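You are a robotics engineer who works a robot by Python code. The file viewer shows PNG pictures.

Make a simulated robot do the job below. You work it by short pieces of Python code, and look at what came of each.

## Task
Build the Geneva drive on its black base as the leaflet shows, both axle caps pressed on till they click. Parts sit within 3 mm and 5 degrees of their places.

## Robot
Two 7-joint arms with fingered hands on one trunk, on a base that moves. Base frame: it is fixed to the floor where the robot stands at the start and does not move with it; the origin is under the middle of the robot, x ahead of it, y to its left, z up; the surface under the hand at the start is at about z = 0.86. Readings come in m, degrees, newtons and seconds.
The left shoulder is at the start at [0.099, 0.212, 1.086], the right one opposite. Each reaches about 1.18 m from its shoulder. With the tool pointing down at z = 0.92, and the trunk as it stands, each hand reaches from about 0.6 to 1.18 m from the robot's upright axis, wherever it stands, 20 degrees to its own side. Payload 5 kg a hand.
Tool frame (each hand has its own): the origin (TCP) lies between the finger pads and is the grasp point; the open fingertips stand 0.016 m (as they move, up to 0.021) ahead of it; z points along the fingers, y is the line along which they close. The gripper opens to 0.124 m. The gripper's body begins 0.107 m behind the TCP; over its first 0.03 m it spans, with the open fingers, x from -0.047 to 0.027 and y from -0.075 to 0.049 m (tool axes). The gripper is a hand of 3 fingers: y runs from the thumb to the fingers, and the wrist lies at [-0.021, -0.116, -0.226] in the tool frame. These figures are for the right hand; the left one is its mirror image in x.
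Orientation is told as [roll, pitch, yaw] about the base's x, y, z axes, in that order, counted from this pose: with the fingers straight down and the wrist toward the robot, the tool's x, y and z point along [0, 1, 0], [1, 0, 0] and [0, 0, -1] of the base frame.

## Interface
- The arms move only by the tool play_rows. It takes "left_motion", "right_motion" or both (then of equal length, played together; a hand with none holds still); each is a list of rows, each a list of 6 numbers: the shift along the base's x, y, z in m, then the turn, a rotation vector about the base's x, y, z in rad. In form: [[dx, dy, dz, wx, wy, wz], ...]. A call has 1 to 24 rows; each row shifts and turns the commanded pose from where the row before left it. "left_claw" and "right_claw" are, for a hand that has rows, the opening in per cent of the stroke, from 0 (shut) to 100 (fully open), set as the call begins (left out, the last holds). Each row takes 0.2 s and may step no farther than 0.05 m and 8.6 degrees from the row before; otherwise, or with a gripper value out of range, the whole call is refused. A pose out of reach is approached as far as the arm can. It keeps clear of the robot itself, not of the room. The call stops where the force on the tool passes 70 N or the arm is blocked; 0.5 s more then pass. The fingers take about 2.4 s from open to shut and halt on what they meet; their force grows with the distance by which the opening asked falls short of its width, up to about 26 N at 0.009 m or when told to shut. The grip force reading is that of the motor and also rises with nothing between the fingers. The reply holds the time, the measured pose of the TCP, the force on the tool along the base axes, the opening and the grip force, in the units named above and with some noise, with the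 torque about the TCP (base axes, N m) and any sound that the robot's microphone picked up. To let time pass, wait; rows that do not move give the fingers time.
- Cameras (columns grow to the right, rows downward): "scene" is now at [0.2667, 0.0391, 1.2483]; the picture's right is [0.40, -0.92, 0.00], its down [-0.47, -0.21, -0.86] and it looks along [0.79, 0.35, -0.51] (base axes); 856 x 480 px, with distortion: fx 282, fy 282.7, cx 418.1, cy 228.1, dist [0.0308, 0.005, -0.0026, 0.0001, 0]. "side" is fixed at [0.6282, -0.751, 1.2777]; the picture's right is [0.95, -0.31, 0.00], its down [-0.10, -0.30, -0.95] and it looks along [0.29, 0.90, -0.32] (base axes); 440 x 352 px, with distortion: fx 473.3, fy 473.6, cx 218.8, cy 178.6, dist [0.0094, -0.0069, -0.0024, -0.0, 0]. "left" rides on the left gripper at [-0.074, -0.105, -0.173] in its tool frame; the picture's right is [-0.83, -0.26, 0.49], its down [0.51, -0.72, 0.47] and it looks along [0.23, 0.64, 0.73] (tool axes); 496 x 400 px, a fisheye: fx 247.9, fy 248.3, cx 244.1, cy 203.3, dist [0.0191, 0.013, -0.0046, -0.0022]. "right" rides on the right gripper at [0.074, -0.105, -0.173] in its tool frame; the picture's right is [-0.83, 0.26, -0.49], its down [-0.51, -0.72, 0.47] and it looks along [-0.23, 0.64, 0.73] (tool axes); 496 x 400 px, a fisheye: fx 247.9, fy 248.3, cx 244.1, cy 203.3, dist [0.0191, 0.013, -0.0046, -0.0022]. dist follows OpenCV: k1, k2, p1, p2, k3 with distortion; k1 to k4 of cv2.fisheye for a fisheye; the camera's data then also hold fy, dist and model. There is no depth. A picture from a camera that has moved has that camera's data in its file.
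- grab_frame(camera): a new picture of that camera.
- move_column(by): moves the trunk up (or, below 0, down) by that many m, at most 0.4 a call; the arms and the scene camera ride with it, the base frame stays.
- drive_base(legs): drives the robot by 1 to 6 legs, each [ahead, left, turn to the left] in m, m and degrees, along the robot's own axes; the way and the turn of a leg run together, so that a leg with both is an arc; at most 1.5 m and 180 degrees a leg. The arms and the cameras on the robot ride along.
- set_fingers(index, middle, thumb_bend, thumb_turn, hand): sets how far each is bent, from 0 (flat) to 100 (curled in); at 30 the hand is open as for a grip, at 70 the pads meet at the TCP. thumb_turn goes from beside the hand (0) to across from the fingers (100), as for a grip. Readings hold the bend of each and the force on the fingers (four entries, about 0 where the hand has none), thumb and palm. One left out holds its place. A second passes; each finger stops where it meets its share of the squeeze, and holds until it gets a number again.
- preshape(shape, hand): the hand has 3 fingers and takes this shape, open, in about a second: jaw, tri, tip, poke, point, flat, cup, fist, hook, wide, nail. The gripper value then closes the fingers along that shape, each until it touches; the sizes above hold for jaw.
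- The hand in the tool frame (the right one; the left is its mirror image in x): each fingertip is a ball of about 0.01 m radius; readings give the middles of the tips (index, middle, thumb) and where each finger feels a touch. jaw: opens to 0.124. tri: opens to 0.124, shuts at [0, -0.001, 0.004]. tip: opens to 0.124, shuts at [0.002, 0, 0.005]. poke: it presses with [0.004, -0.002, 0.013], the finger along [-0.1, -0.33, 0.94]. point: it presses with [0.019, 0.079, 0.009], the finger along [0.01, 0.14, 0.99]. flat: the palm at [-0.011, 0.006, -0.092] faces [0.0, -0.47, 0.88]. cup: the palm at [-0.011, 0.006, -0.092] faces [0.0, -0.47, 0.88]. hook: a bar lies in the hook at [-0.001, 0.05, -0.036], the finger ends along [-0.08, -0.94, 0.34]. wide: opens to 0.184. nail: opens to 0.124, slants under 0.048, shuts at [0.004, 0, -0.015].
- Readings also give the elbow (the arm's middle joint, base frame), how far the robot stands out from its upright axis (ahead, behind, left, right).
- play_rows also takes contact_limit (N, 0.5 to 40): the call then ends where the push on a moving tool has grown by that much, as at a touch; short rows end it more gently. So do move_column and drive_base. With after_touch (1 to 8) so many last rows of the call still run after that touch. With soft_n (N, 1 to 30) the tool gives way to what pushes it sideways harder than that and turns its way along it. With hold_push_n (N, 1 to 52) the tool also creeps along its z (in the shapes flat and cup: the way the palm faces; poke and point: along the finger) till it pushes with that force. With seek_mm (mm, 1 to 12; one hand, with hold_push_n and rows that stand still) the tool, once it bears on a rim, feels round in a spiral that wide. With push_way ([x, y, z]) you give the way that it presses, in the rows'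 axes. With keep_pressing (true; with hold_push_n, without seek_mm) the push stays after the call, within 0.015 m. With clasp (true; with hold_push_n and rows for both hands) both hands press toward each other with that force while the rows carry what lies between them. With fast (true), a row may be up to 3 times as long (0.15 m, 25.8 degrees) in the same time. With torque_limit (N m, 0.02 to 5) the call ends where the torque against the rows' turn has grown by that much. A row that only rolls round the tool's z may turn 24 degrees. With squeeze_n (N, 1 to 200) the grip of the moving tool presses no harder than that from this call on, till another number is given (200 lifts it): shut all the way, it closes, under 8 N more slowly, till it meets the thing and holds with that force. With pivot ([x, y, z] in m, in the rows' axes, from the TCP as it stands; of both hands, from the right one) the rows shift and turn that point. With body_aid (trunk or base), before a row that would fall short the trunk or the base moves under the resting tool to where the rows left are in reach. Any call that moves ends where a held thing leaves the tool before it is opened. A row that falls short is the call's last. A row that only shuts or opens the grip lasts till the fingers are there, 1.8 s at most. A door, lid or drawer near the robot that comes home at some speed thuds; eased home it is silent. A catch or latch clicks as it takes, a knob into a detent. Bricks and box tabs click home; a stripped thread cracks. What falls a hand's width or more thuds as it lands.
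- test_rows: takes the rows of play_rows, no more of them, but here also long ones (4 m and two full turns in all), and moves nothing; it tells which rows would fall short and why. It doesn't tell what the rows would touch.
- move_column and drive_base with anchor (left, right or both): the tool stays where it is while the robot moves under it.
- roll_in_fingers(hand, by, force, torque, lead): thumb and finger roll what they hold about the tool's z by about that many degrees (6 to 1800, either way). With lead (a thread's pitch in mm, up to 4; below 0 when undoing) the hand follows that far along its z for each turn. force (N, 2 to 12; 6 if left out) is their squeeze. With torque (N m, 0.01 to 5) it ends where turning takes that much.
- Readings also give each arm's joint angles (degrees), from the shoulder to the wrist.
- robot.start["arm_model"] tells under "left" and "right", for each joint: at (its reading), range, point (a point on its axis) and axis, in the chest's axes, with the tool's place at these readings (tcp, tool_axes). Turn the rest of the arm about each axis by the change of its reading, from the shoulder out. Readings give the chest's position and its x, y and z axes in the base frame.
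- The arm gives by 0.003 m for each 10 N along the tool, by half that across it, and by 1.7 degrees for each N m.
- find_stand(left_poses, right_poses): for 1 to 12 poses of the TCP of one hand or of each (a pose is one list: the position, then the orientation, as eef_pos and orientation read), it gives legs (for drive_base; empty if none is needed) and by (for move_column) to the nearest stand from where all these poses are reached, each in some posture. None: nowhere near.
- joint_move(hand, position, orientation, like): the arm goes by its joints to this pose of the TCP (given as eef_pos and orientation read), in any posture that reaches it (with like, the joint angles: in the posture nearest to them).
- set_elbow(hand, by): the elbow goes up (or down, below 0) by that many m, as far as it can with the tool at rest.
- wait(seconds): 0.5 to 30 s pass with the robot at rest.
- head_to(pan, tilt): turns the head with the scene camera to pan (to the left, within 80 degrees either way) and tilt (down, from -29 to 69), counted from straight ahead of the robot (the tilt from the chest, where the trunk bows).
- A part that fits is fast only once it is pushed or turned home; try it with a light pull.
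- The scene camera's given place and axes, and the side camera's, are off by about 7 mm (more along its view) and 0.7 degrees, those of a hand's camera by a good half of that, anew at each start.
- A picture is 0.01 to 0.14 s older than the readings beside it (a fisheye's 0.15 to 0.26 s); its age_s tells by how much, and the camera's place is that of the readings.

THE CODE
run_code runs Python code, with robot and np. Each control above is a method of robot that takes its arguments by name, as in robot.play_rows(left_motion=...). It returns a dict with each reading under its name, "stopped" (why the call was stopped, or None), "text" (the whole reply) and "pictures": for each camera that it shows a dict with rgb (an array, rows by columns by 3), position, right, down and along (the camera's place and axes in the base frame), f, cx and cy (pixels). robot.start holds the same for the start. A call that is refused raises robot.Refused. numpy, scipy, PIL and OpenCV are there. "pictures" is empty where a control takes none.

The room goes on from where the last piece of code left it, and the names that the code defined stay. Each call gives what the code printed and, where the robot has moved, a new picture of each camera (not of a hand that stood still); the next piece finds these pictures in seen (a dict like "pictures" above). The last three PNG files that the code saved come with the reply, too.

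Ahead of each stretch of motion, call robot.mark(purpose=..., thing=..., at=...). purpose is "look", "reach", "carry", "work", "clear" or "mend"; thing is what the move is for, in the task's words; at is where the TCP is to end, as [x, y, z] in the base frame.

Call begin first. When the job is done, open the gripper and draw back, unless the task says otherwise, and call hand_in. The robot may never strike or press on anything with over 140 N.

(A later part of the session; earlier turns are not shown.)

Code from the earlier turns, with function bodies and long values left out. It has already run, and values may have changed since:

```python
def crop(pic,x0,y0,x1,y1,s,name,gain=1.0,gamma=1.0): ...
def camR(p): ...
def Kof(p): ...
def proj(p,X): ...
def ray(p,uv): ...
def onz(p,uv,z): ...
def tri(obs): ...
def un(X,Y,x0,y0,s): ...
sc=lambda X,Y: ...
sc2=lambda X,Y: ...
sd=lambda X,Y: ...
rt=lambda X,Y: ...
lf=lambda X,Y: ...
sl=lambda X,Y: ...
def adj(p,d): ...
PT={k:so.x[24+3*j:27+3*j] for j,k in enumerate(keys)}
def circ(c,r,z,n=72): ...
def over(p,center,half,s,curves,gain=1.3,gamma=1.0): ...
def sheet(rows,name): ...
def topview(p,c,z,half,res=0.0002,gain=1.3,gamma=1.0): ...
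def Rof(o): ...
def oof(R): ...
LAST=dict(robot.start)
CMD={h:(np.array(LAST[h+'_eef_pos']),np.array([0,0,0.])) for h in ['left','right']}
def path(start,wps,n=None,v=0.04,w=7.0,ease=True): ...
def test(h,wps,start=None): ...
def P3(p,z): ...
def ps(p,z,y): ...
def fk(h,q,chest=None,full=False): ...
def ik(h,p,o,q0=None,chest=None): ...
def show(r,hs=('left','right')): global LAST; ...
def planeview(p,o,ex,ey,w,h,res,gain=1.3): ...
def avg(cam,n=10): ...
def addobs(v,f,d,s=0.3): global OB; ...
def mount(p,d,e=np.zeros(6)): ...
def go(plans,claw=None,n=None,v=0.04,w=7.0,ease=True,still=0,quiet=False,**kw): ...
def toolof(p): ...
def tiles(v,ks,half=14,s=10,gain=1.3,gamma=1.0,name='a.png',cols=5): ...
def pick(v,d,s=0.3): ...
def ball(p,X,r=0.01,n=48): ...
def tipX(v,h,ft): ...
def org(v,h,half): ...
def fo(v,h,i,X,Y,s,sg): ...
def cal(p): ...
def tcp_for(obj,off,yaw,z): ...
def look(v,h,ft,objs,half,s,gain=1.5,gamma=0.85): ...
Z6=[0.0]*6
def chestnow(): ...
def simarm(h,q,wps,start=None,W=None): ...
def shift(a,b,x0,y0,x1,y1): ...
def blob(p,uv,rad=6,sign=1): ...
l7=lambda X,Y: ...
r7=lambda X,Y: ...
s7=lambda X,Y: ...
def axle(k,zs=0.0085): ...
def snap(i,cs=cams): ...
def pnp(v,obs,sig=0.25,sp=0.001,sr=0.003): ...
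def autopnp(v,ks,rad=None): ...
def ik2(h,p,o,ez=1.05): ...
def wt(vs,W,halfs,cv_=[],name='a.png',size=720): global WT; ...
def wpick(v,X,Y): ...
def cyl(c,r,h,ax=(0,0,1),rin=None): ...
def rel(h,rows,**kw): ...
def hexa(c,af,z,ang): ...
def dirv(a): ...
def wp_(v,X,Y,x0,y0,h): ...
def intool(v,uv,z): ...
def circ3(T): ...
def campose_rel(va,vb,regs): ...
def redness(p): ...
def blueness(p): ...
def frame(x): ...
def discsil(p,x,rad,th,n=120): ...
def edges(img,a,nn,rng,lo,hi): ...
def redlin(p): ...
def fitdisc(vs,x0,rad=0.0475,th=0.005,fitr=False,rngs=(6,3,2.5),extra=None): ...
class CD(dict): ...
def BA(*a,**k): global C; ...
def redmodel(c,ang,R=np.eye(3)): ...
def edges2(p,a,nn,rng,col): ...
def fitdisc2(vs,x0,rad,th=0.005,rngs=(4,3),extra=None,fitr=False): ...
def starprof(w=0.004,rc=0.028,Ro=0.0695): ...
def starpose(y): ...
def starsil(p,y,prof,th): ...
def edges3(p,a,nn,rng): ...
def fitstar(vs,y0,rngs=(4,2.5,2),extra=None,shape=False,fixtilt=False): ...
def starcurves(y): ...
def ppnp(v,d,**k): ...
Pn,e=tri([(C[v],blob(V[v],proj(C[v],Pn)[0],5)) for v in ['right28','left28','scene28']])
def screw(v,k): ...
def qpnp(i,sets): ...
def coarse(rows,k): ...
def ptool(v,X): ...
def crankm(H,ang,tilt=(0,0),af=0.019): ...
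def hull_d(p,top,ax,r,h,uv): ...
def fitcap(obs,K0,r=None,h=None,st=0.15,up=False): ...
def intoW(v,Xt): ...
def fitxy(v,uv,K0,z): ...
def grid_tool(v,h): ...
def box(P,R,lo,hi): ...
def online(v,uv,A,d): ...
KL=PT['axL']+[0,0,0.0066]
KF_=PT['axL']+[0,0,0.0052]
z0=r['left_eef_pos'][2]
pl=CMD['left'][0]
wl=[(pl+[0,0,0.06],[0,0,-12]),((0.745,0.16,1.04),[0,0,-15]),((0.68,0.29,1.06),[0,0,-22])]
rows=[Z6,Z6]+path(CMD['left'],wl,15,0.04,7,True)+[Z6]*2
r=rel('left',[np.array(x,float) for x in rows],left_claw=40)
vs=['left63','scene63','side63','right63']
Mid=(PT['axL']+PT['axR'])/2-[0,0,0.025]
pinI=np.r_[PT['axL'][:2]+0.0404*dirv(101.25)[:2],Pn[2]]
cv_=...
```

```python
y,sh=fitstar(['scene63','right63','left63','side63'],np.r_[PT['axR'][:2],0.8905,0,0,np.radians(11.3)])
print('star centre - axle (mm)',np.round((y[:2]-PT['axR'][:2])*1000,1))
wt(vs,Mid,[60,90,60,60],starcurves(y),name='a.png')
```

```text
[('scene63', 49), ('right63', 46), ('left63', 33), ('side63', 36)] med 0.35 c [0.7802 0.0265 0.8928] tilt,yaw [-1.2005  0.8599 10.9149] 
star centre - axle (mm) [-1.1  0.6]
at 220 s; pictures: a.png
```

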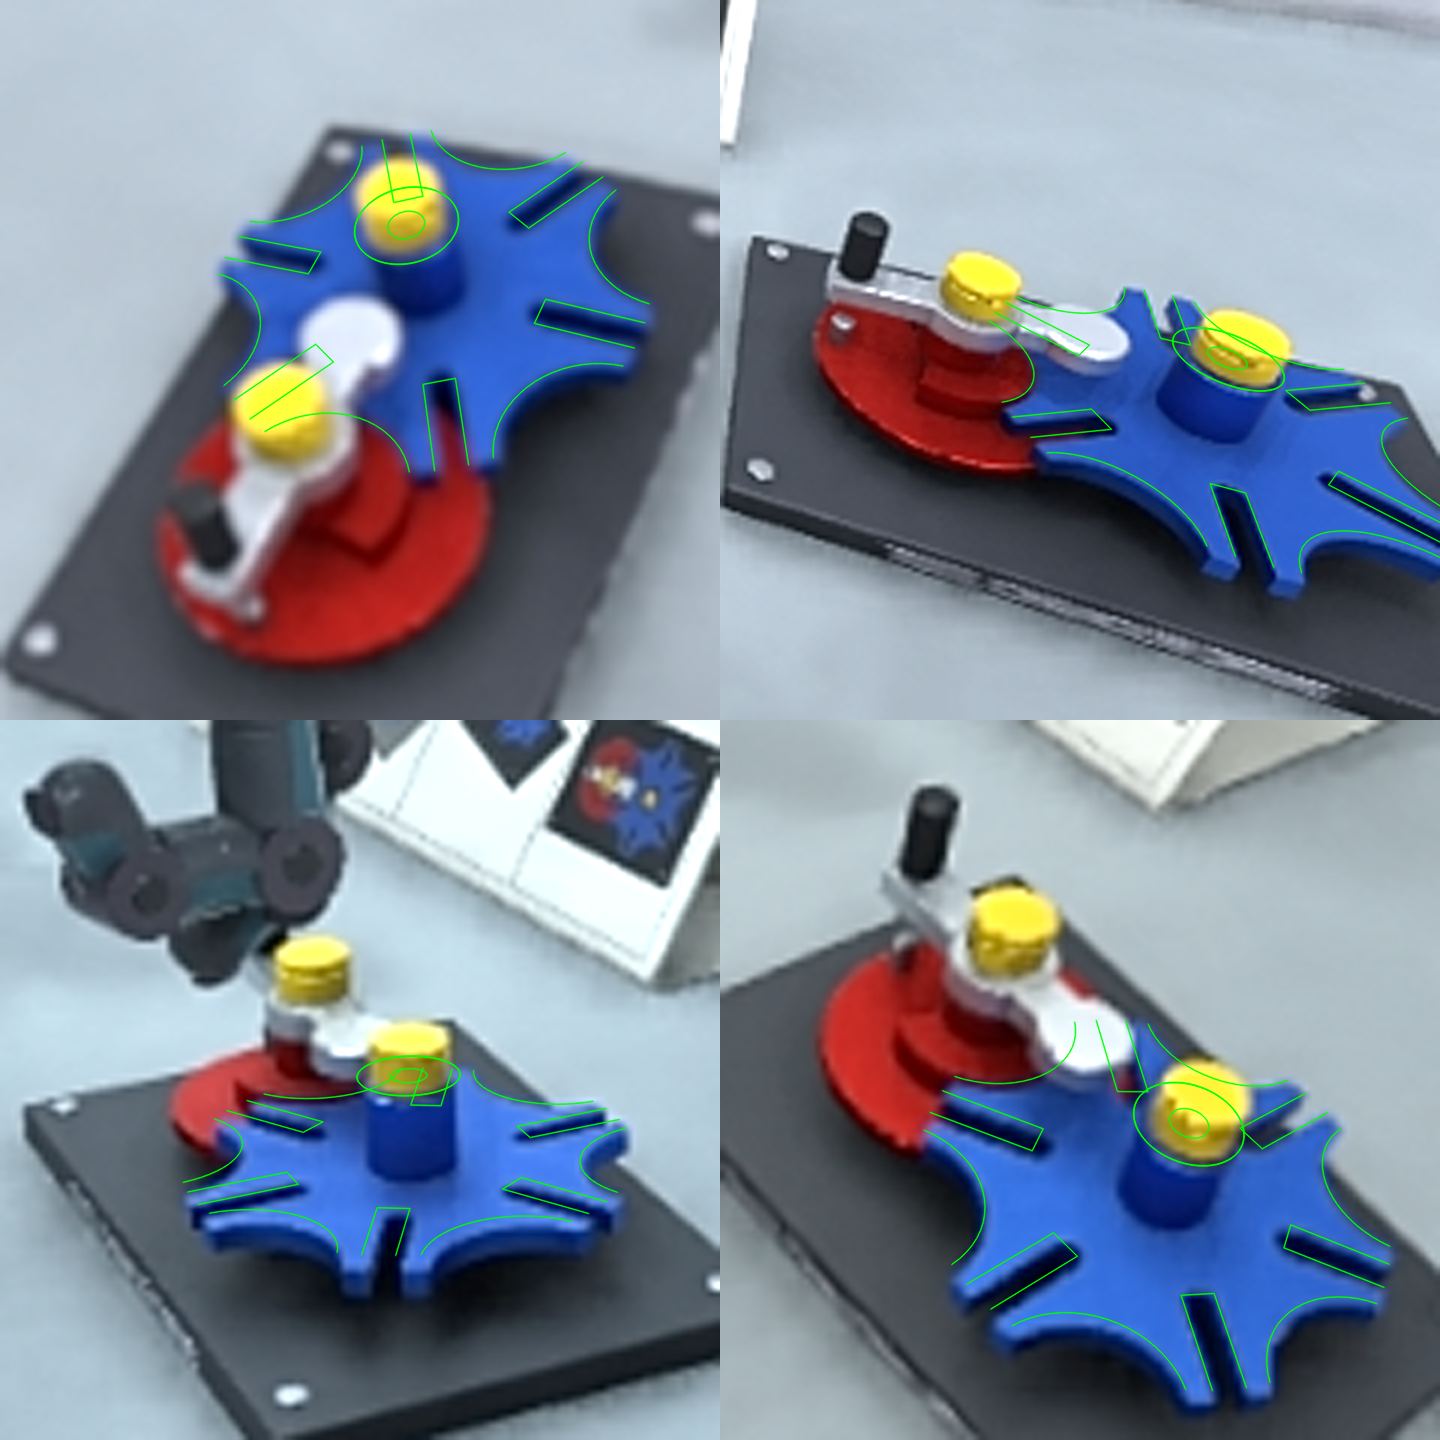

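Request:
hand_in()

```text
Handed in.
```

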